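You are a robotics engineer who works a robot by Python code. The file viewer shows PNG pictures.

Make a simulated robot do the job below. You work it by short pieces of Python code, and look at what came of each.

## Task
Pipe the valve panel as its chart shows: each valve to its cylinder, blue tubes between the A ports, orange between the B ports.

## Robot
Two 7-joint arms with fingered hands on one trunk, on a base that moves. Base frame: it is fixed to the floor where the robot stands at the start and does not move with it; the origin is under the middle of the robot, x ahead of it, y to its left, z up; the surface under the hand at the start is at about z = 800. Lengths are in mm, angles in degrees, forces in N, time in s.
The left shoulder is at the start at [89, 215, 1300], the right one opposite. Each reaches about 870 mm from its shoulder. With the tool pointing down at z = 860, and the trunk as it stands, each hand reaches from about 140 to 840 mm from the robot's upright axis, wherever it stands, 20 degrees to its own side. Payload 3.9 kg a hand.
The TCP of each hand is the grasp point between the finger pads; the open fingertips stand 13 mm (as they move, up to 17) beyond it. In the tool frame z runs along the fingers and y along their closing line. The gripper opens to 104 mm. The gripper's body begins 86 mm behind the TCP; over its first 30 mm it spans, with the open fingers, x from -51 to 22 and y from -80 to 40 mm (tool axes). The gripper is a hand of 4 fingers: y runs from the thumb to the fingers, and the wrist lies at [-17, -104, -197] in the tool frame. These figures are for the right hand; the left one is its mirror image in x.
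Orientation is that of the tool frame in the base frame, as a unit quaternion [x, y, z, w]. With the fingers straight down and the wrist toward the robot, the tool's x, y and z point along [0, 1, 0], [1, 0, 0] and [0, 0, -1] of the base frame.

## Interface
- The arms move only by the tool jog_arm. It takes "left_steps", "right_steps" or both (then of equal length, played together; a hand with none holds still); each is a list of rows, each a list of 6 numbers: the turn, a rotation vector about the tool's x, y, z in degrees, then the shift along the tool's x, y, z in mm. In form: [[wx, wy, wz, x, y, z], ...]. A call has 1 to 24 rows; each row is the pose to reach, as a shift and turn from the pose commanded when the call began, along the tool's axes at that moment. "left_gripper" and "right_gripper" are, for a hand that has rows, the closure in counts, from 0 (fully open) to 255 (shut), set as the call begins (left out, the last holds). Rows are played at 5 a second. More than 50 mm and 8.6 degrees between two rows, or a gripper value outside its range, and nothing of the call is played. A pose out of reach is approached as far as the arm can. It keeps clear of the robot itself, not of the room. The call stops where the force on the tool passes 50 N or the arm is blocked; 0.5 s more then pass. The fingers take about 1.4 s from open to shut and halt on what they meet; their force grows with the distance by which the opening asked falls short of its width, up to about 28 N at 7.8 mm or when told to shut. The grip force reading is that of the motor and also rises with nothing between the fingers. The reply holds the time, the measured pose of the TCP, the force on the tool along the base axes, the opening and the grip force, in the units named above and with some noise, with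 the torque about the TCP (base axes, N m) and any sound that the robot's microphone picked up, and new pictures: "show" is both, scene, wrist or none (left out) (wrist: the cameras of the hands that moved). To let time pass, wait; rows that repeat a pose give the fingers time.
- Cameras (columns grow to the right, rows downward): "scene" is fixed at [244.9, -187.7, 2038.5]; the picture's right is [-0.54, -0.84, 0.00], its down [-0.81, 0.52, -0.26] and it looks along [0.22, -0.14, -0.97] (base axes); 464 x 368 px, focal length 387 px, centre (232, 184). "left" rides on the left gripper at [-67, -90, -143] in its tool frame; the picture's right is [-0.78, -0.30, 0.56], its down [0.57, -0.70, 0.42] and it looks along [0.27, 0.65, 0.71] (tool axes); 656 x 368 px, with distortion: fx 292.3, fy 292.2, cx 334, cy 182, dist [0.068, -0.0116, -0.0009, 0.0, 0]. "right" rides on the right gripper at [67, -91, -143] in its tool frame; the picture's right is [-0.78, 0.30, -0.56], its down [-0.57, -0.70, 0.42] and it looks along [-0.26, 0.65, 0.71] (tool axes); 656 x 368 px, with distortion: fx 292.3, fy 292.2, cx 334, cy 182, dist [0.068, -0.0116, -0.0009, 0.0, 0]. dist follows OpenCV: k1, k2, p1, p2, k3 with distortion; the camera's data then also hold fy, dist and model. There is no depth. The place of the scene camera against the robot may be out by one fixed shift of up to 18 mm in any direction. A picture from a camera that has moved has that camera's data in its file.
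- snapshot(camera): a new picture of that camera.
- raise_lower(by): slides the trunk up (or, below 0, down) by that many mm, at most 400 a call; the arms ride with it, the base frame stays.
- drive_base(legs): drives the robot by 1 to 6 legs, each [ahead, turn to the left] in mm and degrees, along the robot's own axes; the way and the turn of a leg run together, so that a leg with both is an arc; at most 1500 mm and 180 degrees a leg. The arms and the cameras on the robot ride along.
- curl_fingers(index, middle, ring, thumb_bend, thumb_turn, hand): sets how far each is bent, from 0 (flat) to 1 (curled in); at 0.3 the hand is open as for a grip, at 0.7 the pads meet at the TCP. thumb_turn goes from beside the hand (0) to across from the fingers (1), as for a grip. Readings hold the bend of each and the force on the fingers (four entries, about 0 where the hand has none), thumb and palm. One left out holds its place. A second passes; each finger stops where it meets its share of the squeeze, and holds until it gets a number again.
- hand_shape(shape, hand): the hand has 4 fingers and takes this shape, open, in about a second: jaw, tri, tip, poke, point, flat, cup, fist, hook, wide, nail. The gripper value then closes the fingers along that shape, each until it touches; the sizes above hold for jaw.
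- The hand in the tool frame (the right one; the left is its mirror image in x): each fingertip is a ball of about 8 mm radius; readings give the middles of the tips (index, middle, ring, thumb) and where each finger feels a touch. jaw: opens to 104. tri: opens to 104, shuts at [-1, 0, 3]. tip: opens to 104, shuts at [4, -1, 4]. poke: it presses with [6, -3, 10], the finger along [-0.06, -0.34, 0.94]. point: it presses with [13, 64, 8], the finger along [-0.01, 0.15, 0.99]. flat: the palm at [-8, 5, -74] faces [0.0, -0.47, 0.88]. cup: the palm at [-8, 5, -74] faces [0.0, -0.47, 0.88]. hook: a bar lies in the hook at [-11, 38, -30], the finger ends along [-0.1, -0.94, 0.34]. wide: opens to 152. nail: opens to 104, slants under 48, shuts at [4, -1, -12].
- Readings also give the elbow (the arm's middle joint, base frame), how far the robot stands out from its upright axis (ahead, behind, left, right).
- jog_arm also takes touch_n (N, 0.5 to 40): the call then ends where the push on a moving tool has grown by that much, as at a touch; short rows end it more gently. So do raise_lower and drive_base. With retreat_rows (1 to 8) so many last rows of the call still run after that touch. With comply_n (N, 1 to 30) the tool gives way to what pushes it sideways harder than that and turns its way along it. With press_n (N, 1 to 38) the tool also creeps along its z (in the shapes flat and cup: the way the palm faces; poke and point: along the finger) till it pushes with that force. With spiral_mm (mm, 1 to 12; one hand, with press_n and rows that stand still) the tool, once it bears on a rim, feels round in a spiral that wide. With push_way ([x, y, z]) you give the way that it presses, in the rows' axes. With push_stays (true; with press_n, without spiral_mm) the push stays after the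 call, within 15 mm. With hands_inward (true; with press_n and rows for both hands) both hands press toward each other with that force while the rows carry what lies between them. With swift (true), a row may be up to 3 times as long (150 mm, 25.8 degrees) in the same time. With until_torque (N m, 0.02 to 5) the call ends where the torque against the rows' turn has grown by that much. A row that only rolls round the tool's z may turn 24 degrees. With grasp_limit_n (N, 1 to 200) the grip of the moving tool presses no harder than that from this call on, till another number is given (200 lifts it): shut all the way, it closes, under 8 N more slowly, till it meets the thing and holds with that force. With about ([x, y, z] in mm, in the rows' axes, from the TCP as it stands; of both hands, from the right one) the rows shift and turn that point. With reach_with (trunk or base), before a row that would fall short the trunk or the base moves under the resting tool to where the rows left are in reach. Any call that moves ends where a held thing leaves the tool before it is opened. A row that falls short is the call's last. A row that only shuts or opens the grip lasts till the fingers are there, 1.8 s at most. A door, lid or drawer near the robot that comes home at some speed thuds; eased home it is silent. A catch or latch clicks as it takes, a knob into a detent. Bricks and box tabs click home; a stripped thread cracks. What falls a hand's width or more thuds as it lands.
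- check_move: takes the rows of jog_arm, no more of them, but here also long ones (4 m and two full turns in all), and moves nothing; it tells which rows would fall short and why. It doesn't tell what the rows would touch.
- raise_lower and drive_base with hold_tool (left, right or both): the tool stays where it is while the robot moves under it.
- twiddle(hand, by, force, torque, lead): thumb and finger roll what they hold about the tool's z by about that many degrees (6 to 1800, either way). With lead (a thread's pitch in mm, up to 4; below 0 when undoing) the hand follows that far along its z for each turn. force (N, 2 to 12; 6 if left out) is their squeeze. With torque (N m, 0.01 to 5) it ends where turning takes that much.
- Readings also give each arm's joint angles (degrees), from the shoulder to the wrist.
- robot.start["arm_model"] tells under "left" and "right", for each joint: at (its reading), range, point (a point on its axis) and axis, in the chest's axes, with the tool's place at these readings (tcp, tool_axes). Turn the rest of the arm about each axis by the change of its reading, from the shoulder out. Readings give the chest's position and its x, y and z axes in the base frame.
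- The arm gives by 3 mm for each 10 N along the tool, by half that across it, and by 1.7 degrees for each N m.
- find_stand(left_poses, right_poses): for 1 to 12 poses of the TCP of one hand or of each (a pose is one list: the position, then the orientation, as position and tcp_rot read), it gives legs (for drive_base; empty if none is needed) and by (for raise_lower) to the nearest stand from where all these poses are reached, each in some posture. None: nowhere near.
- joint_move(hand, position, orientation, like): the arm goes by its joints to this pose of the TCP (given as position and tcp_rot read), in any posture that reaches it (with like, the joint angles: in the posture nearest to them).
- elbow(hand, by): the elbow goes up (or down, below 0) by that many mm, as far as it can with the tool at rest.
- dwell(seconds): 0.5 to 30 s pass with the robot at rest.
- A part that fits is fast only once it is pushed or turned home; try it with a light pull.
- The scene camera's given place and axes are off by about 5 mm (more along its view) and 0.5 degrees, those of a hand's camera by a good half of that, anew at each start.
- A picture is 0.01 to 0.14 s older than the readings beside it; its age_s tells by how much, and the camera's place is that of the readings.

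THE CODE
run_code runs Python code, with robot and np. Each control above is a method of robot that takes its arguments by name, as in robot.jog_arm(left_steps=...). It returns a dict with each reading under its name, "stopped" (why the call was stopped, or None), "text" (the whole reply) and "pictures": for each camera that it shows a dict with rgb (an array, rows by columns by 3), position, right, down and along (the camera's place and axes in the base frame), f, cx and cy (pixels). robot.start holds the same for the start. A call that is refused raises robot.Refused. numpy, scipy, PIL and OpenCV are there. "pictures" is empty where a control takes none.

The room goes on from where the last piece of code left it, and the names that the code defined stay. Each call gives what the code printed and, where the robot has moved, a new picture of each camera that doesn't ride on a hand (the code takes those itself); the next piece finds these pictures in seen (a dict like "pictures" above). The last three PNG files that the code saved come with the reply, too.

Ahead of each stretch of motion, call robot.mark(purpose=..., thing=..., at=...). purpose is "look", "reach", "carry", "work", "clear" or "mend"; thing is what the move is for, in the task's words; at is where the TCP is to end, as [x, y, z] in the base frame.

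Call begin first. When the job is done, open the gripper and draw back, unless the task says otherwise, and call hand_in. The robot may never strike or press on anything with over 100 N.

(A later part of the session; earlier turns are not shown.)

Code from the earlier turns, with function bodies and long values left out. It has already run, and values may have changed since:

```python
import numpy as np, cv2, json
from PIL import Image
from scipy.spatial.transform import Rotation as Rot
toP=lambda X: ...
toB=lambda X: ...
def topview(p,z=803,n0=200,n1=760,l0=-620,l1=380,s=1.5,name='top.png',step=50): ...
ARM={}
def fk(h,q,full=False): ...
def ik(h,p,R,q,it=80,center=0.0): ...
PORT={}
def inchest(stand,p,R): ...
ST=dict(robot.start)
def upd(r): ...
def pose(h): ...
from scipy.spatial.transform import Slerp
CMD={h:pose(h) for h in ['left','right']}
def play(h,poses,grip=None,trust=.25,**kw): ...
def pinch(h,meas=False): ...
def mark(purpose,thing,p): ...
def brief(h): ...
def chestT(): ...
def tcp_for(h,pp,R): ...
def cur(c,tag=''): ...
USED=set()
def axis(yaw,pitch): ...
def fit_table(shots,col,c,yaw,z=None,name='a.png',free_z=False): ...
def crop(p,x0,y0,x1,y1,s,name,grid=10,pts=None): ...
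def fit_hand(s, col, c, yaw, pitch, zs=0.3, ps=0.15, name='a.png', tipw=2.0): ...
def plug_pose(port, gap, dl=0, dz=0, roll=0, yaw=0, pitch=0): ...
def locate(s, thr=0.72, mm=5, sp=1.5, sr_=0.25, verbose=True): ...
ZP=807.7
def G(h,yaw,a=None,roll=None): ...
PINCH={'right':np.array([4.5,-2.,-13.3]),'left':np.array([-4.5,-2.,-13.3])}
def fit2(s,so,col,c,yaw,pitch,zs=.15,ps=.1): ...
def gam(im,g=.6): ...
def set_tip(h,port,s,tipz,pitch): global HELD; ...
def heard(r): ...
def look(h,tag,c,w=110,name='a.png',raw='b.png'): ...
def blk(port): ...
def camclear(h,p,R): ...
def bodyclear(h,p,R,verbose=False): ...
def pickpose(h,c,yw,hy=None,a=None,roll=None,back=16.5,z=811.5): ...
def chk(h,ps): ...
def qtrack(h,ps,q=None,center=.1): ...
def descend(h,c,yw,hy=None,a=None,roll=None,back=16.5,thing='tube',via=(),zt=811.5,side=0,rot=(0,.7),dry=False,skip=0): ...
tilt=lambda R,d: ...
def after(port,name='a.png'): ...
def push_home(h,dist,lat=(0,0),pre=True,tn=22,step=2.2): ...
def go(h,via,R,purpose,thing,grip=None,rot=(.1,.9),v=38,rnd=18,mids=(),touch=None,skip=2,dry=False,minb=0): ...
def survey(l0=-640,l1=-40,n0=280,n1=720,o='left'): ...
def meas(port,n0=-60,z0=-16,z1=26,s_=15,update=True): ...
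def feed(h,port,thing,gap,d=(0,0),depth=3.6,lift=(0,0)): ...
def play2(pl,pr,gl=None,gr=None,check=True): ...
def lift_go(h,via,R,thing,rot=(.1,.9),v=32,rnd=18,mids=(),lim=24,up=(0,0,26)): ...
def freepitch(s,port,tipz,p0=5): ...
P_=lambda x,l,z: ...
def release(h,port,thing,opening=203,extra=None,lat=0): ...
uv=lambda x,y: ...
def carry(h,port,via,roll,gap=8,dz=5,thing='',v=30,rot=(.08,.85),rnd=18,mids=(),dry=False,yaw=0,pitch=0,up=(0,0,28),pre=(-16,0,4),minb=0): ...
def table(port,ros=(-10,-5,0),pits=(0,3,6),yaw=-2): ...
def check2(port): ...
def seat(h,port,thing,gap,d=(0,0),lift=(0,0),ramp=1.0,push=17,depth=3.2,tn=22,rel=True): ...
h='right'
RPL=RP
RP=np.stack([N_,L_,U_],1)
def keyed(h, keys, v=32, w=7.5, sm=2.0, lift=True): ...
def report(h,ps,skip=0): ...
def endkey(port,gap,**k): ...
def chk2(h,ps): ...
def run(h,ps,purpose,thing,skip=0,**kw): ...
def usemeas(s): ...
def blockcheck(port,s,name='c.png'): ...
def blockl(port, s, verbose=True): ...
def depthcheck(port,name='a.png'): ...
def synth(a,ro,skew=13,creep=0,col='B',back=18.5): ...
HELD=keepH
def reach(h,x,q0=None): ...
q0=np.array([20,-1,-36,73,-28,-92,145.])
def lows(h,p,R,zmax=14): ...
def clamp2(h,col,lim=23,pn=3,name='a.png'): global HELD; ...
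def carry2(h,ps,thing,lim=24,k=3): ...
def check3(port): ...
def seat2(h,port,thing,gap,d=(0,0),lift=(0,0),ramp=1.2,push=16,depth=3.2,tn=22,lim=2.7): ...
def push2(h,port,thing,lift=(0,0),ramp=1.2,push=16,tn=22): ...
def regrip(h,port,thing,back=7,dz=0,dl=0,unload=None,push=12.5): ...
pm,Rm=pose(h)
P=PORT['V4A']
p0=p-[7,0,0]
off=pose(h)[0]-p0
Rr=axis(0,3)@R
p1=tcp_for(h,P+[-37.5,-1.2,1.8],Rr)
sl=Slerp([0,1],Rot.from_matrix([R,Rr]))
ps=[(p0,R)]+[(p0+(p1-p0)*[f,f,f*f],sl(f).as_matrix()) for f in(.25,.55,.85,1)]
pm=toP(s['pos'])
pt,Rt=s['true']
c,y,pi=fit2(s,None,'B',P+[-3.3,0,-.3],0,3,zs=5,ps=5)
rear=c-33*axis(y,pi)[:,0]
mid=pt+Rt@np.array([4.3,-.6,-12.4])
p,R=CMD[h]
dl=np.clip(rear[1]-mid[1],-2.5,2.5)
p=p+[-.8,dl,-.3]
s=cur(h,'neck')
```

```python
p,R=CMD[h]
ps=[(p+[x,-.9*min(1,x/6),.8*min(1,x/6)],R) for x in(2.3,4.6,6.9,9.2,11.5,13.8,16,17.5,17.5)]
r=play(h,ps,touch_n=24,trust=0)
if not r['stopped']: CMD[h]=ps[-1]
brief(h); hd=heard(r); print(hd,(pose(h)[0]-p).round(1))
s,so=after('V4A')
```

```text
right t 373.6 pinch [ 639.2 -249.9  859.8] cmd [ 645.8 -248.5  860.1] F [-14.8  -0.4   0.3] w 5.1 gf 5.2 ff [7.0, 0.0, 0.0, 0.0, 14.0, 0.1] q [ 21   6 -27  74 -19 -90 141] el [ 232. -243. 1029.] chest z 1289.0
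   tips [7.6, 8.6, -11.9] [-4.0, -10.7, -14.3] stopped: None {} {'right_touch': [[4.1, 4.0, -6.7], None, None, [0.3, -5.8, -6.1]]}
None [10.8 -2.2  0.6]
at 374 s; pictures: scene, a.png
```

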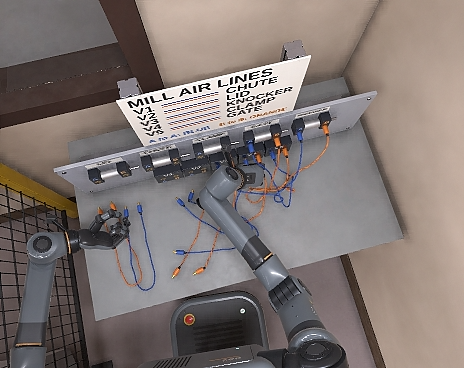

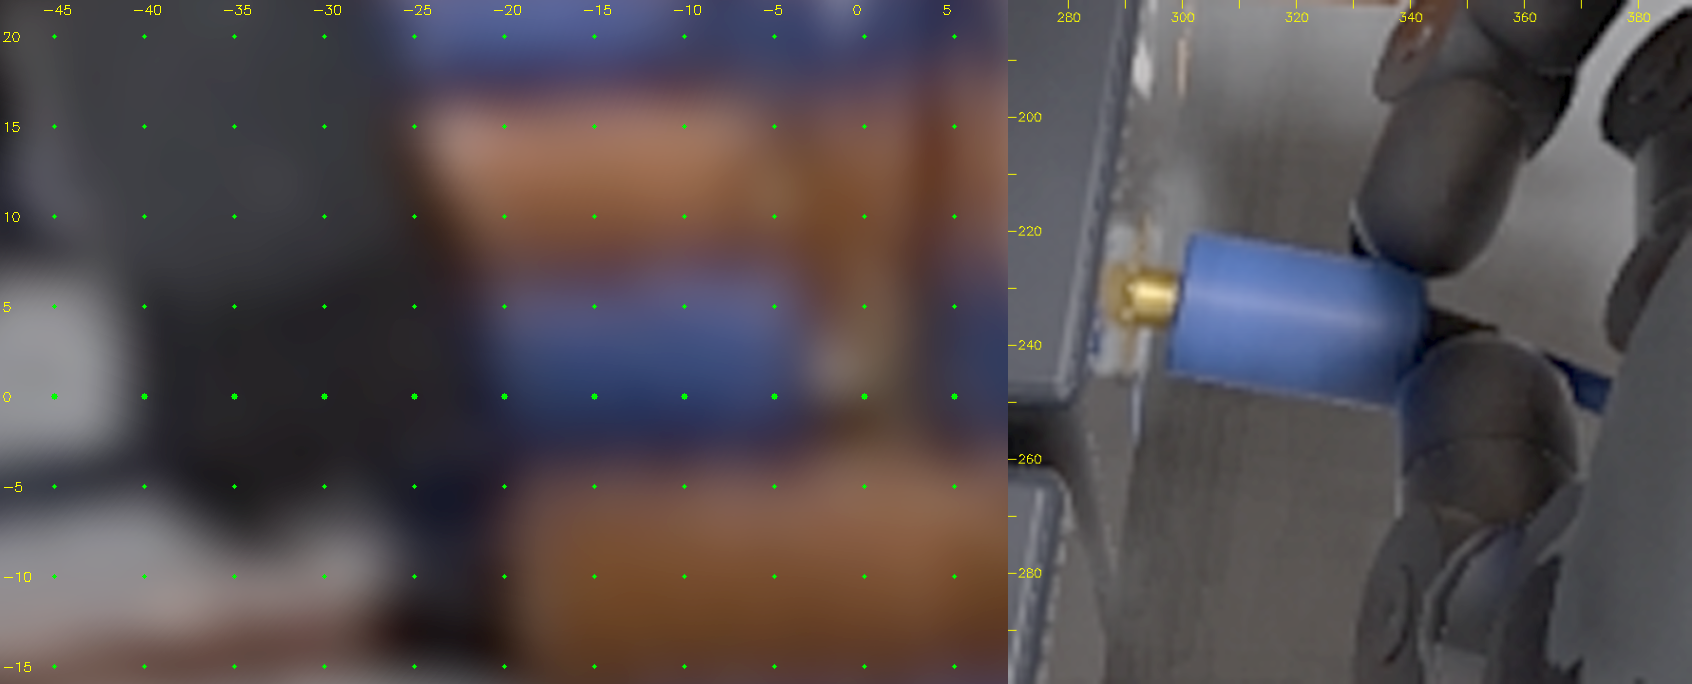

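```python
p,R=CMD[h]
ps=[(p+[x,.9*min(1,x/4),0],R) for x in(2.3,4.6,6.9,9,10.5,10.5)]
r=play(h,ps,touch_n=12,trust=0)
if not r['stopped']: CMD[h]=ps[-1]
brief(h); hd=heard(r); print(hd,(pose(h)[0]-p).round(1))
s,so=after('V4A')
```

```text
STOP/short: None [-8.8 -2.  -0.4]
right t 375.3 pinch [ 647.5 -249.6  859.6] cmd [ 656.3 -247.6  860.1] F [-22.6  -0.3   1.6] w 5.3 gf 6.3 ff [8.3, 0.1, 0.0, 0.1, 24.0, 0.1] q [ 23   5 -27  72 -19 -90 141] el [ 235. -243. 1032.] chest z 1289.6
   tips [6.8, 10.3, -12.3] [-7.0, -9.1, -16.0] stopped: None {'heard': 'snap'} {'right_touch': [[3.1, 5.3, -5.8], None, None, [-2.9, -3.4, -6.9]]}
snap [ 1.7 -1.1 -0.4]
at 375 s; pictures: scene, a.png
```

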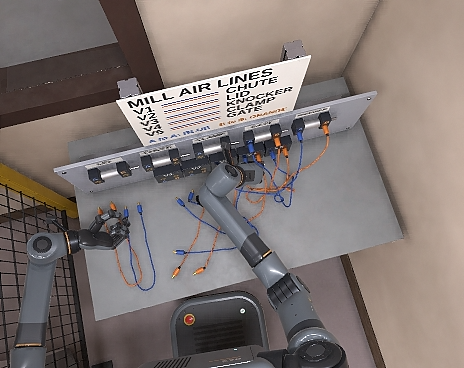

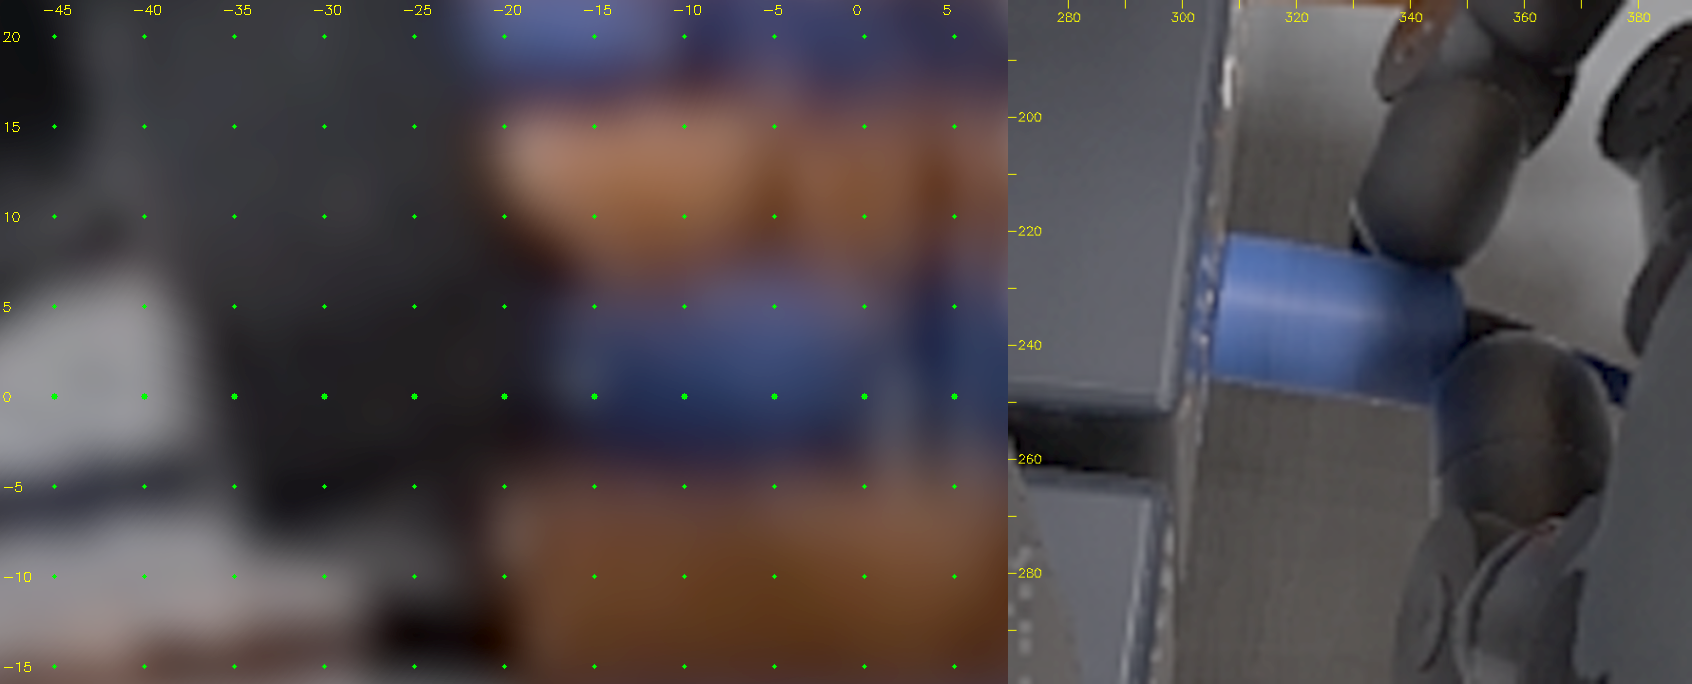

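```python
p,R=CMD[h]; mark('clear','blue tube in V4 A',p-[13,0,0])
r=play(h,[(p-[5,0,0],R),(p-[10,.8,0],R),(p-[13,1,0],R)],trust=0,grip=215); brief(h); USED.add('V4A')
sc,so=survey(l0=-330,l1=130,n0=320,n1=720)
Image.fromarray(gam(topview(so['pk'],z=805,l0=-330,l1=130,n0=320,n1=720,s=2.2,name=None,step=50),.8)).save('c.png')
```

```text
right t 376.4 pinch [ 644.4 -248.6  859.3] cmd [ 643.3 -248.6  860.1] F [-0.5  2.1 -0.6] w 15.9 gf 0.0 ff [1.9, 0.1, 0.0, 0.0, 0.1, 0.0] q [ 22   5 -27  74 -20 -90 141] el [ 232. -243. 1028.] chest z 1289.0
   tips [8.6, 14.9, -12.1] [-6.9, -14.2, -16.0] stopped: None {} {'right_touch': [[14.6, 36.3, -12.1], None, None, None]}
at 377 s; pictures: scene, a.png, b.png, c.png
```

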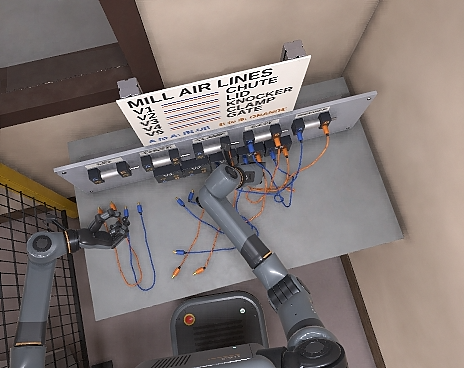

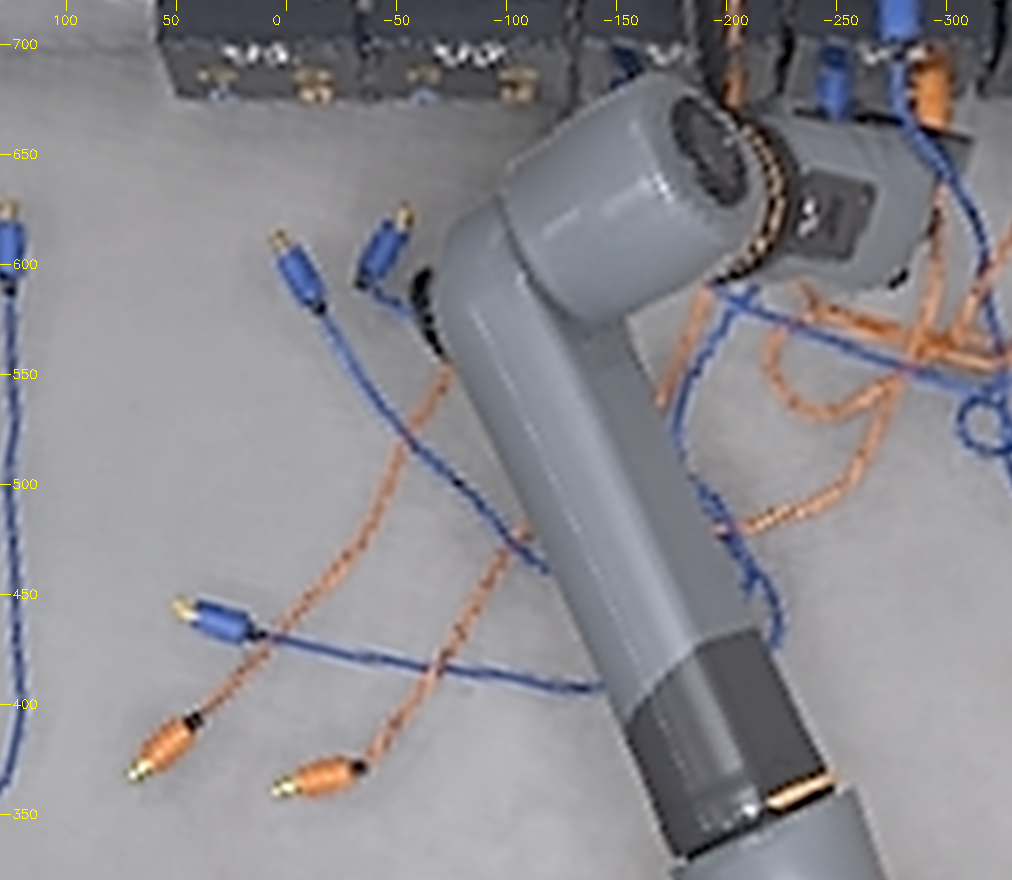

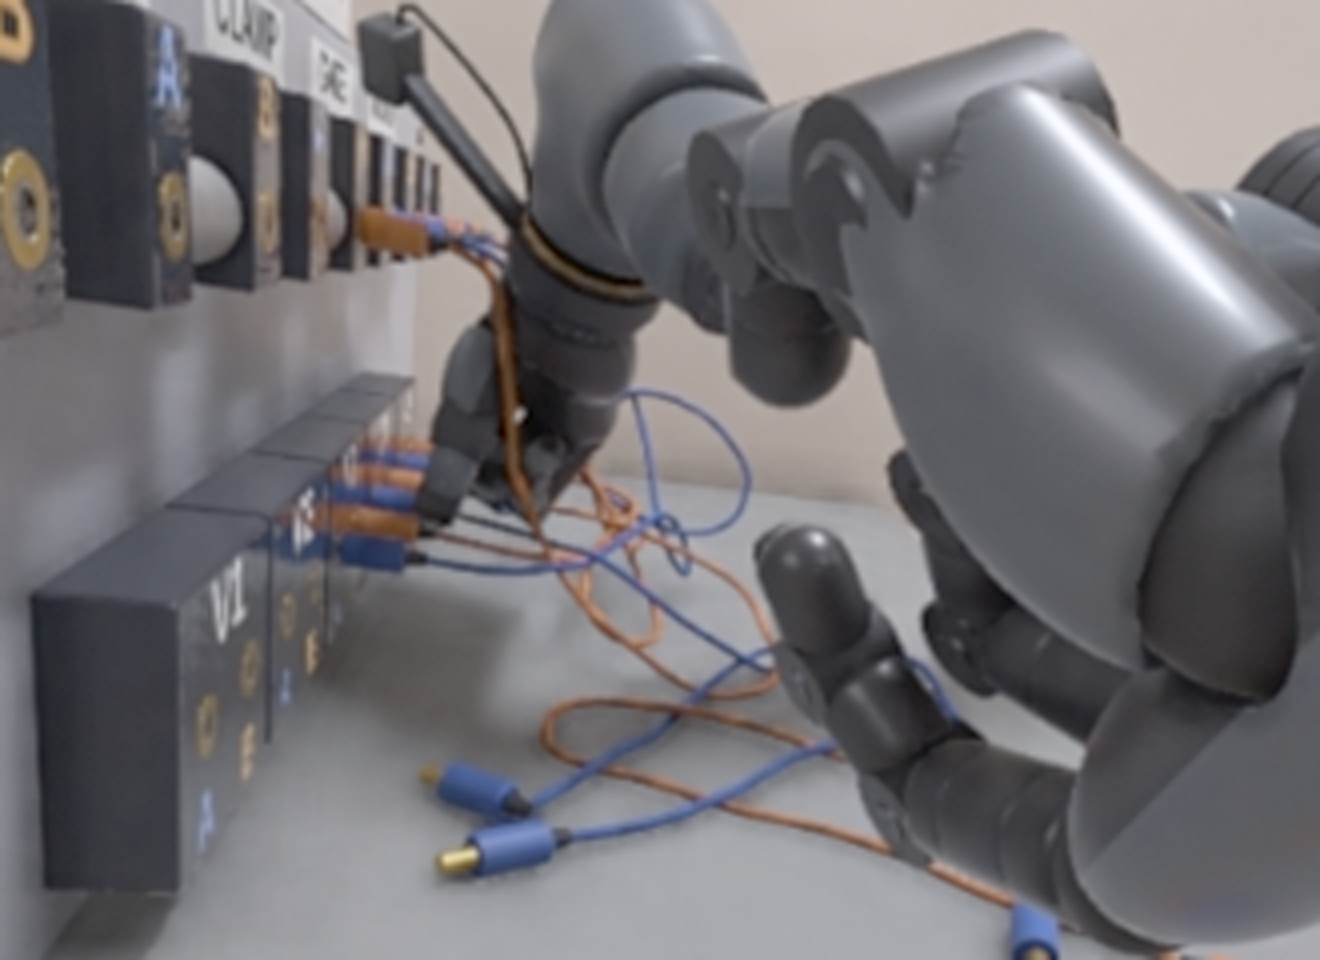

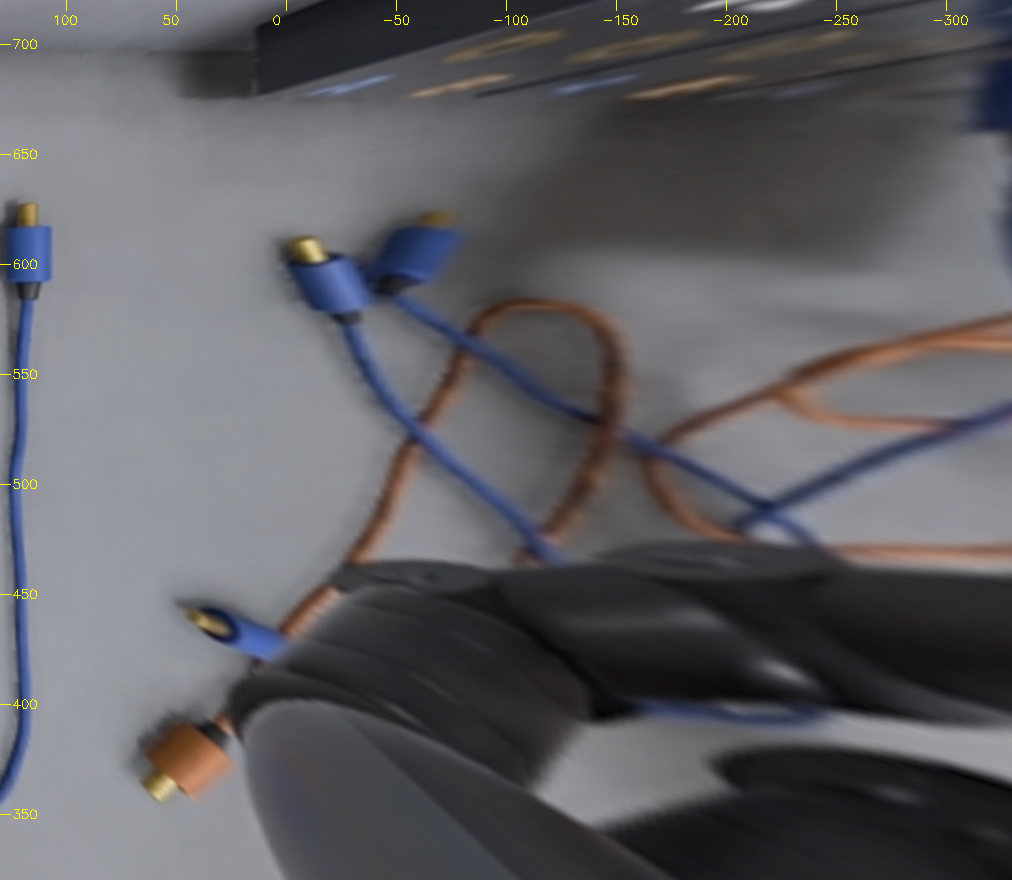

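```python
cB,yB=np.array([440,35,ZP]),72
x=pickpose(h,cB,yB,60,26.5,9); g_p=x[0]+x[1]@PINCH[h]; g=pinch(h); R0=CMD[h][1]
for a1 in(33,38):
    keys=[(g+[-16,0,12],R0),([590,-250,892],G(h,-12,31,11)),([535,-240,910],G(h,-5,a1,10)),([480,-110,900],G(h,28,a1,9)),(g_p+[5,-14,62],G(h,54,28,9)),(g_p+[0,0,40],x[1])]
    ps=keyed(h,keys,v=44,w=8)
    if report(h,ps,1): break
r=run(h,ps,'reach','blue tube of V4 A, free plug',skip=1,grip=200)
if r:
    s=look(h,'B3b',[430,-10],w=100,name='b.png',raw='c.png')
    cB,yB=fit_table([s],'B',cB,yB); print(cB,yB)
```

```text
14 rows every row is in reach | cam 11 arm 61 body 32 j6 -93 j2 6
14 rows every row is in reach | cam 11 arm 61 body 32 j6 -93 j2 6
right t 379.8 pinch [434.8  19.  851.7] cmd [434.9  19.3 851.5] F [-0.1 -0.3 -0.4] w 24.0 gf 0.1 ff [0.0, 0.0, 0.0, 0.0, 0.0, 0.0] q [  3  22 -67 111 -21 -72 110] el [ 116. -306. 1011.] chest z 1288.5
   tips [8.9, 18.3, -12.5] [-0.4, -19.7, -14.6] stopped: None {} {}
locate [0. 0. 0. 0. 0. 0.] {}
[438.11  34.6  807.7 ] 73.70884627183884
at 380 s; pictures: scene, c.png, b.png, a.png
```

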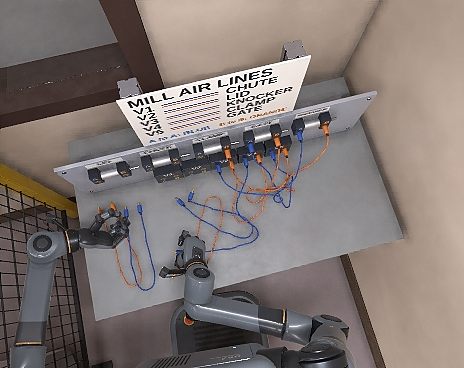

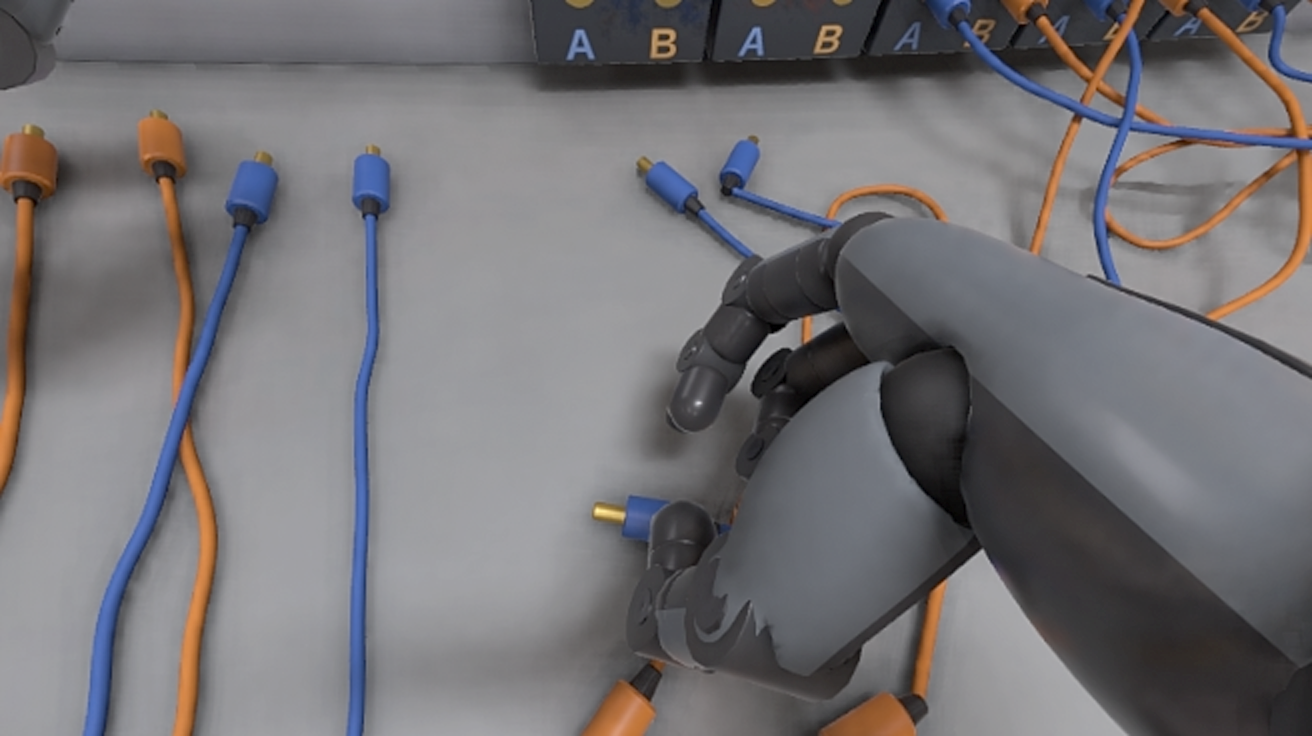

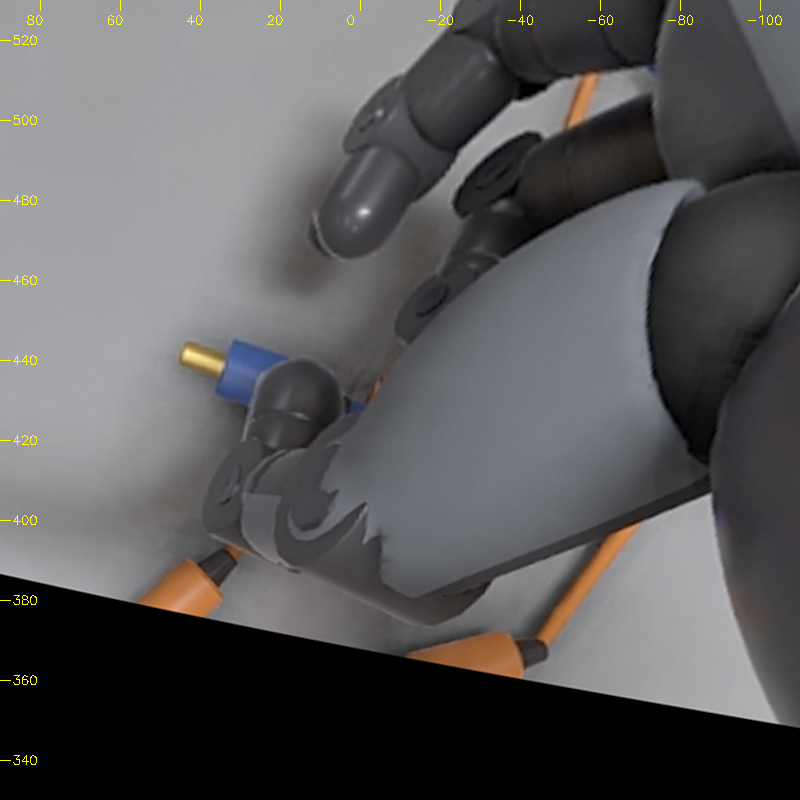

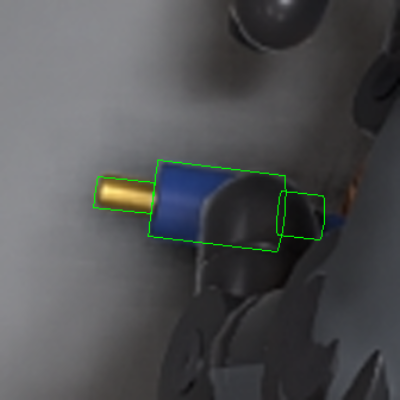

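```python
ok=descend(h,cB,yB,hy=62,a=25.5,roll=9,back=18,thing='blue tube of V4 A, free plug')
if ok:
    s=clamp2(h,'B',pn=3.5,lim=24)
    for ro in(0,10,20):
        for pit in(0,-6): print(ro,pit,end=' '); bodyclear(h,*plug_pose('CLAMPA',-15,roll=ro,yaw=-2,pitch=pit),True)
```

```text
every row is in reach arm [61 61 61 61 61 61 61 61] body [53, 53, 53, 53, 53, 53, 53, 53]
right t 382.1 pinch [433.8  17.2 811.6] cmd [433.1  17.3 809. ] F [ 0.9 -0.5  2.4] w 24.1 gf 0.0 ff [2.6, 0.1, 0.1, 0.0, 0.0, 0.1] q [  3  23 -68 104 -21 -66 111] el [ 115. -313. 1013.] chest z 1288.9
   tips [8.9, 18.3, -12.5] [-0.4, -19.7, -14.6] stopped: None {} {'right_touch': [[4.0, 21.7, -4.9], None, None, None]}
right t 384.0 pinch [434.6  18.  810.5] cmd [434.6  18.  810.5] F [-1.1  1.3  5.2] w 6.5 gf 24.7 ff [21.7, 0.1, 0.0, 0.0, 26.2, 0.0] q [  3  22 -68 104 -21 -66 111] el [ 115. -313. 1013.] chest z 1288.9
   tips [7.6, 8.0, -11.3] [-2.0, -13.2, -15.1] stopped: None {} {'right_touch': [[4.8, 3.9, -11.2], None, None, [0.2, -8.1, -10.5]]}
locate [0. 0. 0. 0. 0. 0.] {}
held: pinch z 810.5 d [ 0.8  -0.4   0.45] pinch in plug axes [-16.84  -0.48   2.78] touch [[-18.0, -6.0, 0.1], [-16.6, 6.8, -0.6]]
0 0 plugs iPIP 29 | panel thD 3 | bench rPIP 169 | cam-plugs 201 cam-panel 5 wrist [ 598.    0. 1151.]
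0 -6 plugs iPIP 30 | panel thD 2 | bench rPIP 176 | cam-plugs 201 cam-panel -14 wrist [ 617.   -0. 1158.]
10 0 plugs iPIP 24 | panel thD 2 | bench rPIP 167 | cam-plugs 190 cam-panel 6 wrist [ 597.  -31. 1167.]
10 -6 plugs iPIP 25 | panel thD 1 | bench iDIP 174 | cam-plugs 189 cam-panel -13 wrist [ 617.  -32. 1174.]
20 0 plugs iPIP 22 | panel thIP 1 | bench rPIP 165 | cam-plugs 177 cam-panel 7 wrist [ 596.  -66. 1178.]
20 -6 plugs iPIP 22 | panel thIP -0 | bench iDIP 169 | cam-plugs 177 cam-panel -13 wrist [ 617.  -66. 1184.]
at 385 s; pictures: scene, a.png
```

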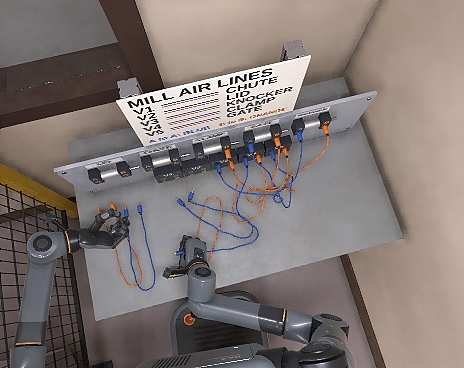

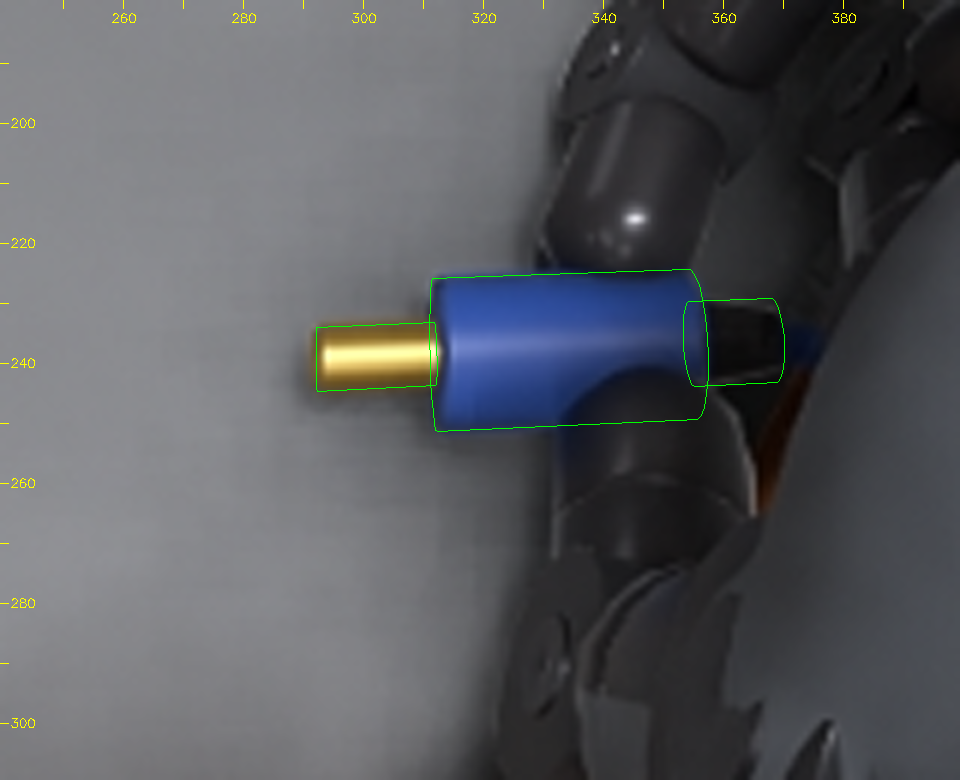

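```python
for ro in(0,10,20):
    x=[plug_pose('CLAMPA',g_,roll=ro,yaw=-2,pitch=-2) for g_ in(10,-18)]; print(ro,chk(h,x)[:200],qtrack(h,[x[1]]*4,q=q0,center=0)[-1].round())
def P7(x): return list(toB(x[0]))+list(Rot.from_matrix(RP@x[1]).as_quat())
keepH=HELD; HELD=synth(27,10,16,4)
PP={k:plug_pose(k,-18,roll=ro,yaw=-3) for k,ro in(('V2B',-2),('V2A',-5),('V1B',-2),('V1A',-5),('CHUTEB',12),('CHUTEA',12),('LIDB',15),('LIDA',15))}
HELD=keepH
PK={k:pickpose(h,np.array(c),y,y-8,26,9) for k,c,y in(('B1a',[616,171],-3),('B1b',[619,126],0),('O1a',[636,253],8),('O1b',[645,212],14),('B2a',[605,-5],30),('B2b',[612,-52],-30),('O3a',[376,65],138),('O3b',[362,0],105))}
for nm,S in(('valves+chute',[PP[k] for k in('V2B','V2A','V1B','V1A','CHUTEB','CHUTEA')]),('ports',list(PP.values())),('picks',list(PK.values())),('left',[PP[k] for k in('V2B','V2A','LIDB','LIDA')]+[PK[k] for k in('B1a','B1b','O1a','O1b')])):
    r=robot.find_stand(right_poses=[P7(x) for x in S]); print(nm,r['text'][:300] if isinstance(r,dict) else r)
print({k:v for k,v in ST.items() if 'stand' in k or 'out' in k or 'base' in k})
```

```text
0 right hand would fall short: row 1 (row 1: the arm would meet the robot's body; short by 25.0 mm and 8.0 degrees; the last pose is in reach with the trunk moved by 50.0 mm; with reach_with the robot l [  41.  -13.  -25.   61.  -25. -113.  150.    0.]
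10 right hand would fall short: row 1 (row 1: the arm would meet the robot's body; short by 12.0 mm and 4.0 degrees; another posture of the arm reaches the last pose; with reach_with the robot looks for  [  39.  -13.  -20.   68.  -20. -112.  148.    0.]
20 every row is in reach [  37.  -13.  -16.   74.  -15. -111.  146.    0.]
valves+chute legs: [[150.0, 0.0]]
by: -200.0
ports legs: [[0.0, 45.0], [106.1, 0.0], [0.0, -15.0]]
by: 0.0
picks legs: [[0.0, -90.0], [-150.0, 0.0], [0.0, 120.0]]
by: -100.0
left legs: [[0.0, -90.0], [-150.0, 0.0], [0.0, 120.0]]
by: -100.0
{'stands out': [522.0, 235.0, 484.0, 374.0], "left joints allow a turn about the tool's z of": [100.0, -310.0], "right joints allow a turn about the tool's z of": [60.0, -360.0], 'right hand out of reach, approached as far as the arm can': 'row 1'}
at 390 s; pictures: scene
```

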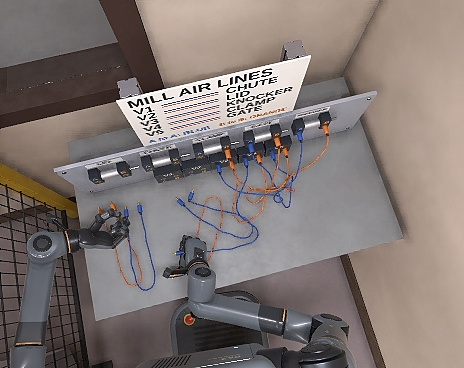

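```python
print(chestT(),[j['range'] for j in robot.start['arm_model']['right']['joints']] if 'joints' in robot.start['arm_model']['right'] else robot.start['arm_model']['right'])
print(ST.keys()); print(ST['left_joint angles'],pose('left'),pose('left')[0]+pose('left')[1]@[17,-104,-197])
```

```text
(array([  48.48,    4.82, 1288.9 ]), array([[ 0.99,  0.1 , -0.  ],
       [-0.1 ,  0.99,  0.  ],
       [ 0.  , -0.  ,  1.  ]])) {'at': [1.57, 81.18, 55.2, 116.57, 91.9, -110.6, 20.85], 'range': [[-66.0, 170.0], [-23.0, 147.0], [-147.0, 147.0], [2.0, 144.0], [-164.0, 164.0], [-115.0, 115.0], [-172.0, 172.0]], 'point': [[69.8, -153.3, 0.1], [70.3, -222.8, 0.1], [71.4, -308.5, -13.1], [90.2, -512.2, -19.5], [151.0, -503.7, 75.5], [281.3, -484.0, 275.8], [314.4, -484.0, 231.9]], 'axis': [[-0.0001, -0.9553, 0.2957], [-0.9996, -0.0081, -0.0264], [0.0121, -0.9881, -0.1531], [-0.835, -0.0942, 0.5422], [0.4867, 0.3335, 0.8074], [0.2844, -0.9344, 0.2145], [0.602, 0.0, -0.7985]], 'slides': [False, False, False, False, False, False, False], 'tcp': [385.7, -467.2, 79.3], 'tool_axes': [[-0.0002, 1.0, -0.0002], [1.0, 0.0002, 0.0002], [0.0002, -0.0002, -1.0]]}
dict_keys(['stopped', 'text', 't', 'left_position', 'left_tcp_rot', 'left_ft_force', 'left_wrist_torque', 'left_gripper_width', 'left_grip_force', 'left_shape', 'left_bend', 'left_finger forces', 'left_fingertips', 'left_joint angles', 'left_elbow', 'right_position', 'right_tcp_rot', 'right_ft_force', 'right_wrist_torque', 'right_gripper_width', 'right_grip_force', 'right_shape', 'right_bend', 'right_finger forces', 'right_fingertips', 'right_joint angles', 'right_elbow', 'trunk travel left (down, up)', 'robot x, y, heading', 'stands out', 'chest position', 'chest axes', 'pictures', 'arm_model', "left joints allow a turn about the tool's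 z of", "right joints allow a turn about the tool's z of", 'right_touch', 'stopped in row 7 (right hand)', 'left_mean force', 'right_mean force', 'stopped in row 4 (right hand)', 'stopped in row 8 (right hand)', 'stopped in row 6 (right hand)', 'the right tool went since the first touch', 'heard', 'stopped in row 3 (right hand)', 'stopped in row 5 (right hand)', 'right hand out of reach, approached as far as the arm can', 'stopped in row 10 (right hand)'])
[-3.3, 41.9, -9.6, 88.3, -71.6, 72.1, -55.4] (array([556.62, 134.38, 962.3 ]), array([[-0.76, -0.48,  0.43],
       [-0.31, -0.32, -0.9 ],
       [ 0.56, -0.82,  0.09]])) [ 507.58  338.39 1039.04]
at 390 s; pictures: none, as the robot has not moved
```

```python
print(ST['trunk travel left (down, up)'],ST['robot x, y, heading'])
def sweep(h,stand,x,seed):
    pc,Rc_=inchest(stand,*x); m=ARM[h]; q,e=ik(h,pc,Rc_,seed,it=40); 
    rng0=m['rng'].copy(); m['rng']=np.c_[rng0[:,0]-60,rng0[:,1]+60]; m['rng'][3]=[2,160]
    try:
        q,e=ik(h,pc,Rc_,seed,it=40); out=[]
        if e>2: return -99,q
        for sg in(1,-1):
            qq=q.copy(); prev=None
            for i in range(12):
                pp,RR,pts,axs=fk(h,qq,True); J=np.vstack([np.cross(axs,pp-pts).T/300,axs.T]); nv=np.linalg.svd(J)[2][-1]
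                nv=nv*(sg*np.sign(nv[2]) if prev is None else np.sign(nv@prev)); prev=nv
                lo,hi=rng0.T.copy(); lo[1]=-12
                out.append((np.minimum(qq-lo,hi-qq).min(),qq)); qq,e=ik(h,pc,Rc_,qq+9*nv,it=4)
        return max(out,key=lambda x:x[0])
    finally: m['rng']=rng0
PP['CLAMPA']=plug_pose('CLAMPA',-18,roll=12,yaw=-2,pitch=-2)
for k in('B1a','B1b','O1a','O1b'):
    c,y={'B1a':([616,171],-3),'B1b':([619,126],0),'O1a':([636,253],8),'O1b':([645,212],14)}[k]; PK[k]=pickpose(h,np.array(c),y,y-3,26,9)
PK['B2b']=pickpose(h,np.array([612,-52]),-30,-28,26,9)
ALL={**PP,**PK}; print(list(ALL))
import time; t0=time.time()
for st in((50,5,24,1289),(50,5,36,1289),(50,5,36,1360),(50,5,48,1360),(-40,14,30,1289),(-40,14,42,1289),(-40,14,42,1360),(0,100,24,1330),(20,155,24,1289)):
    res=[sweep(h,st,x,np.array([20,5,-30,80,-25,-95,140.])) for x in ALL.values()]
    print(st,[int(r[0]) for r in res])
print(time.time()-t0)
```

```text
[-742.0, 198.0] [49.4, -9.3, -23.6]
['V2B', 'V2A', 'V1B', 'V1A', 'CHUTEB', 'CHUTEA', 'LIDB', 'LIDA', 'CLAMPA', 'B1a', 'B1b', 'O1a', 'O1b', 'B2a', 'B2b', 'O3a', 'O3b']
(50, 5, 24, 1289) [11, 9, 7, 6, 0, -1, -1, 0, 0, -2, 4, -99, 5, 29, 5, 28, 19]
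(50, 5, 36, 1289) [11, 10, 7, 5, 0, -2, -2, -1, 1, 3, 8, 3, 10, 30, 6, 25, 20]
(50, 5, 36, 1360) [17, 14, 11, 9, 5, 5, 4, 3, 6, -1, 4, -15, 5, 26, 3, 39, 32]
(50, 5, 48, 1360) [18, 16, 14, 11, 7, 5, 4, 4, 6, 2, 6, 3, 10, 23, 4, 39, 17]
(-40, 14, 30, 1289) [17, 15, 15, 13, 7, 5, 6, 7, 7, 3, 10, -99, 10, 33, 9, 35, 24]
(-40, 14, 42, 1289) [18, 16, 14, 13, 7, 6, 6, 6, 9, 9, 14, 9, 17, 34, 12, 33, 24]
(-40, 14, 42, 1360) [22, 20, 18, 14, 12, 11, 11, 11, 13, 3, 10, -99, 10, 31, 8, 47, 30]
(0, 100, 24, 1330) [22, 19, 18, 15, 9, 6, 6, 6, 10, 5, 11, 3, 12, 35, 12, 41, 34]
(20, 155, 24, 1289) [20, 17, 15, 13, 6, 3, 2, 1, 7, 13, 18, 13, 20, 40, 17, 34, 17]
7.757994890213013
at 390 s; pictures: none, as the robot has not moved
```

```python
for z in(1289,1345,1380):
    for ro in(10,20):
        print(z,ro,[ (int(r[0]),r[1].round().astype(int).tolist()) for r in [sweep(h,(48.5,4.8,-5.7,z),plug_pose('CLAMPA',-16,roll=ro,yaw=-2,pitch=-2),np.array([30,-5,-20,70,-20,-105,145.]))]])
for ro in(10,20):
    x=[plug_pose('CLAMPA',g_,roll=ro,yaw=-2,pitch=-2) for g_ in(10,-18)]; print(ro,chk(h,[(a-[0,0,60],b) for a,b in x])[:200])
s=cur(h,'held'); locate(s); pt,Rt=s['true']; A=Rt@HELD['A']; print(fit_hand(s,'B',pt+Rt@HELD['c'],np.degrees(np.arctan2(A[1,0],A[0,0])),0,zs=3,ps=3,name=None),pt+Rt@HELD['c'],np.degrees(np.arctan2(A[1,0],A[0,0])))
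```

```text
1289 10 [(0, [39, -9, -25, 70, -14, -114, 151])]
1289 20 [(2, [37, -9, -20, 76, -10, -113, 150])]
1345 10 [(6, [39, -2, -36, 67, -1, -108, 160])]
1345 20 [(8, [36, -1, -30, 73, 3, -106, 158])]
1380 10 [(9, [38, -2, -37, 62, -1, -103, 162])]
1380 20 [(10, [35, -1, -32, 69, 3, -101, 159])]
10 every row is in reach
20 every row is in reach
locate [0. 0. 0. 0. 0. 0.] {}
(array([435.3 ,  34.52, 807.7 ]), np.float64(85.93142842686464), np.float64(-0.0007046557238409004)) [435.42  34.87 807.7 ] 85.56812248380169
at 395 s; pictures: scene
```

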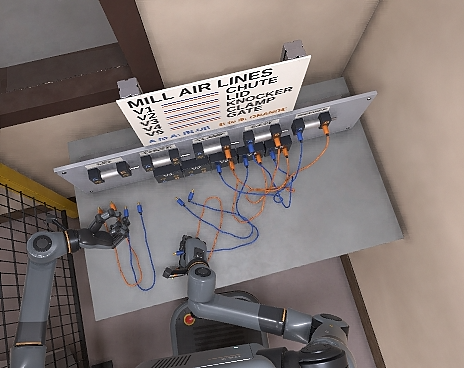

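```python
mark('carry','blue tube to CLAMP A',CMD[h][0]+[0,0,60])
z0={k:pose(k)[0] for k in('left','right')}
r=upd(robot.raise_lower(by=60)); print(r['stopped'])
for k in('left','right'):
    print(k,(pose(k)[0]-z0[k]).round(1)); CMD[k]=(CMD[k][0]+[0,0,60],CMD[k][1])
brief(h)
if sum(t is not None for t in ST['right_touch'])>=2 and not r['stopped']:
    g=pinch(h); R0=CMD[h][1]; E=endkey('CLAMPA',14,dz=0,roll=14,yaw=-1,pitch=-2)
    for pt_ in(4,10):
        keys=[([470,0,900],RPL(58,pt_,3)),([535,-55,950],RPL(22,pt_,9)),([592,-106,978],RPL(1,0,13)),E]
        ps=keyed(h,keys,v=30)
        if report(h,ps): break
    r=run(h,ps,'carry','blue tube to CLAMP A',grip=255,grasp_limit_n=24)
    if r and not r['stopped']:
        def meas2(port,**k):
            pm=pose(h)[0]; CMD[h]=(.6*pm+.4*CMD[h][0],CMD[h][1]); return meas(port,**k)
        s,so=meas2('CLAMPA')
```

```text
None
left [ 2.1 -0.6 60. ]
right [-0.5 -0.8 56.8]
right t 396.3 pinch [434.1  17.3 867.3] cmd [434.6  18.  870.5] F [-0.5 -0.4  0.4] w 4.6 gf 10.8 ff [10.8, 0.1, 0.0, 0.0, 10.7, 0.1] q [  3  22 -68 104 -21 -65 111] el [ 116. -309. 1074.] chest z 1350.2
   tips [8.4, 7.9, -10.9] [-2.5, -13.0, -12.8] stopped: None {} {'right_touch': [[5.4, 3.4, -11.3], None, None, [-0.2, -7.8, -11.1]]}
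15 rows every row is in reach | cam 29 arm 61 body 28 j6 -107 j2 -12
15 rows every row is in reach | cam 29 arm 61 body 28 j6 -107 j2 -12
right t 399.8 pinch [ 622.4 -111.6  979.4] cmd [ 625.2 -110.6  981.2] F [-0.3 -0.8 -1.3] w 4.1 gf 11.1 ff [11.6, 0.1, 0.0, 0.0, 11.5, 0.0] q [  30   -1  -34   78   -4 -110  158] el [ 264. -203. 1111.] chest z 1350.1
   tips [8.3, 8.6, -12.2] [-3.0, -13.0, -13.0] stopped: None {} {'right_touch': [[5.1, 4.3, -11.6], None, None, [-0.3, -7.8, -10.7]]}
locate [0. 0. 0. 0. 0. 0.] {}
obs [ 0.7  -1.31  2.58  0.15 -0.02 -0.26] 7
slip [0.04 1.28 3.4 ] 3.1 1.2 | yaw 2.1 pitch -0.8 tip-port [-15.56   1.5    3.02]
at 400 s; pictures: scene, a.png, b.png
```

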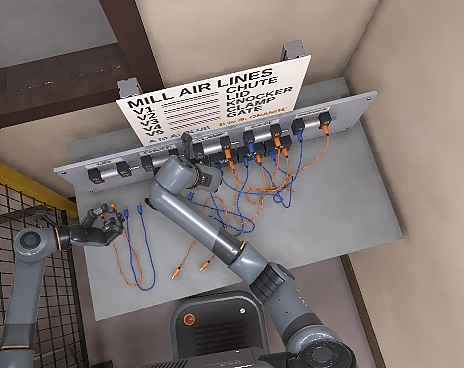

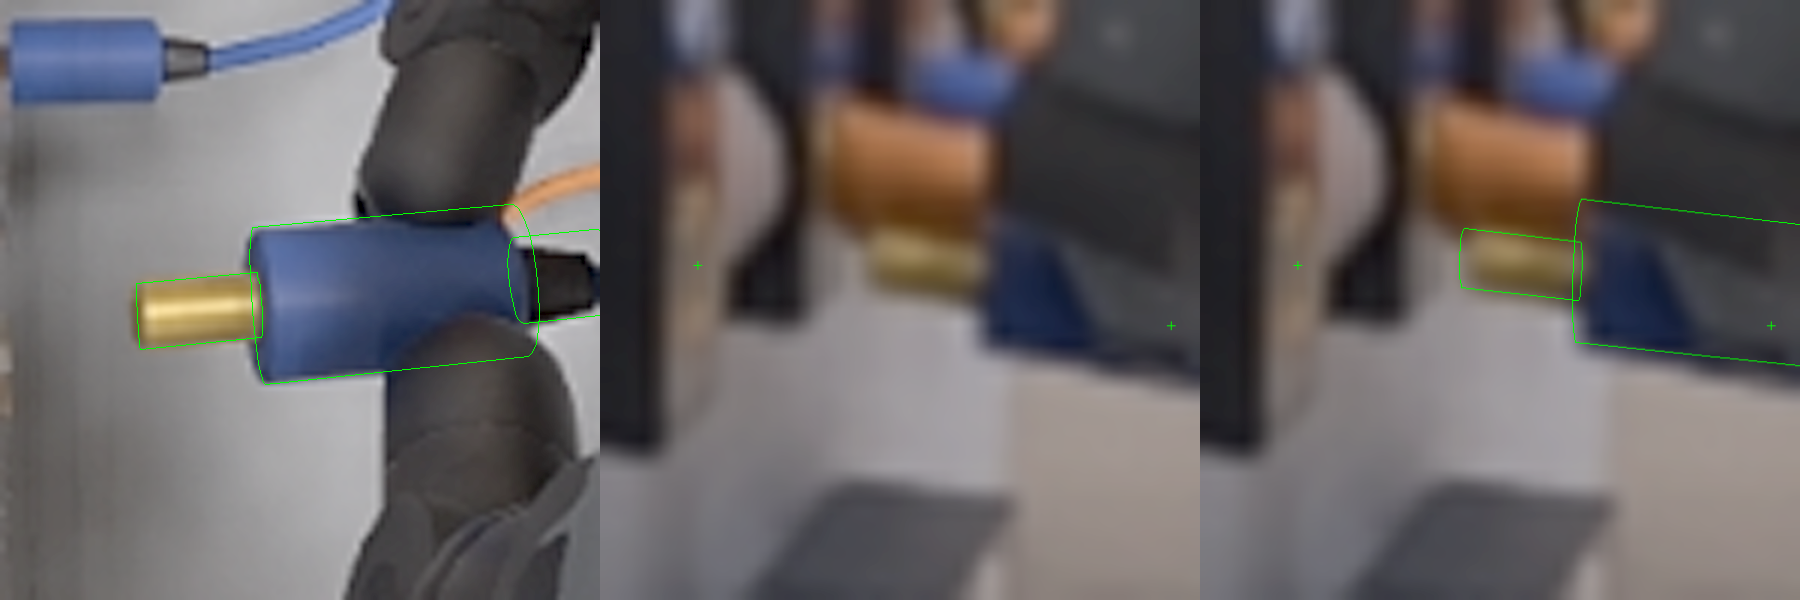

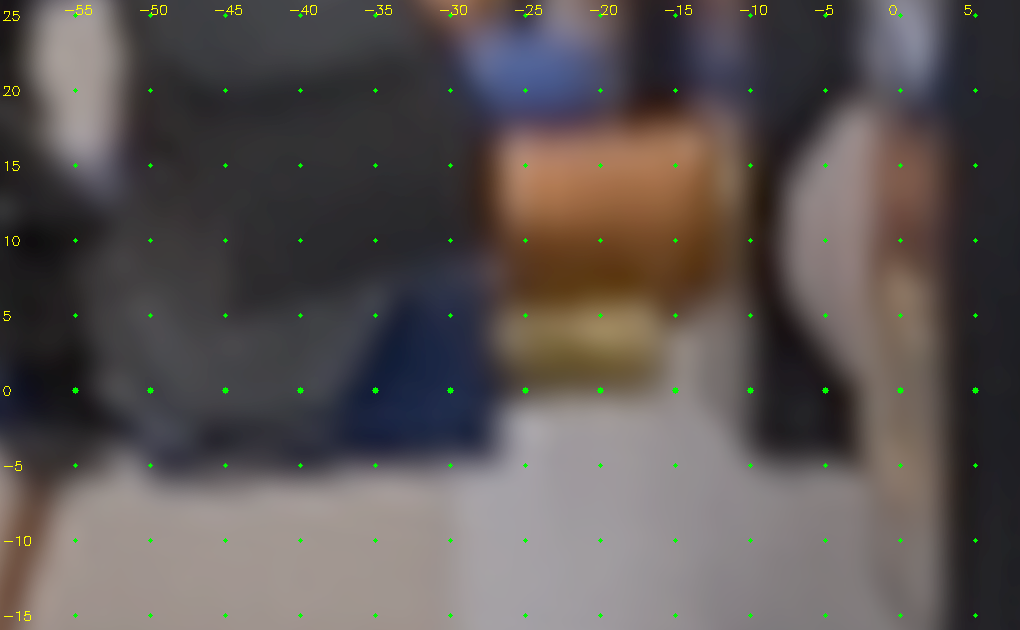

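```python
pi=freepitch(s,'CLAMPA',3.0,3)
set_tip(h,'CLAMPA',s,3.0,3.4)
for ya in(-1,2):
  for pit in(2,4):
    print(ya,pit,[round(camclear(h,*plug_pose('CLAMPA',g_,roll=14,yaw=ya,pitch=pit)),1) for g_ in(-7,-11,-16)],end=' '); bodyclear(h,*plug_pose('CLAMPA',-11,roll=14,yaw=ya,pitch=pit),True)
```

```text
free pitch -7.0 yaw 0.7 tip [-15.56   1.41   2.82]
tip-port [-15.42   1.41   3.  ] yaw 1.4 pitch 3.4 pinch in plug axes [-16.9  -1.3   2. ] d [ 0.8  -0.46  0.37]
-1 2 [np.float64(2.7), np.float64(-1.3), np.float64(-6.3)] plugs iPIP 24 | panel thIP 4 | bench rPIP 168 | cam-plugs 181 cam-panel -1 wrist [ 606.  -45. 1174.]
-1 4 [np.float64(9.2), np.float64(5.2), np.float64(0.2)] plugs iPIP 24 | panel thIP 4 | bench rPIP 165 | cam-plugs 181 cam-panel 5 wrist [ 599.  -45. 1171.]
2 2 [np.float64(4.4), np.float64(0.5), np.float64(-4.5)] plugs iPIP 22 | panel thIP 5 | bench rPIP 168 | cam-plugs 182 cam-panel 0 wrist [ 602.  -48. 1174.]
2 4 [np.float64(11.0), np.float64(7.0), np.float64(2.0)] plugs iPIP 21 | panel thIP 5 | bench rPIP 165 | cam-plugs 182 cam-panel 7 wrist [ 595.  -48. 1171.]
at 400 s; pictures: none, as the robot has not moved
```

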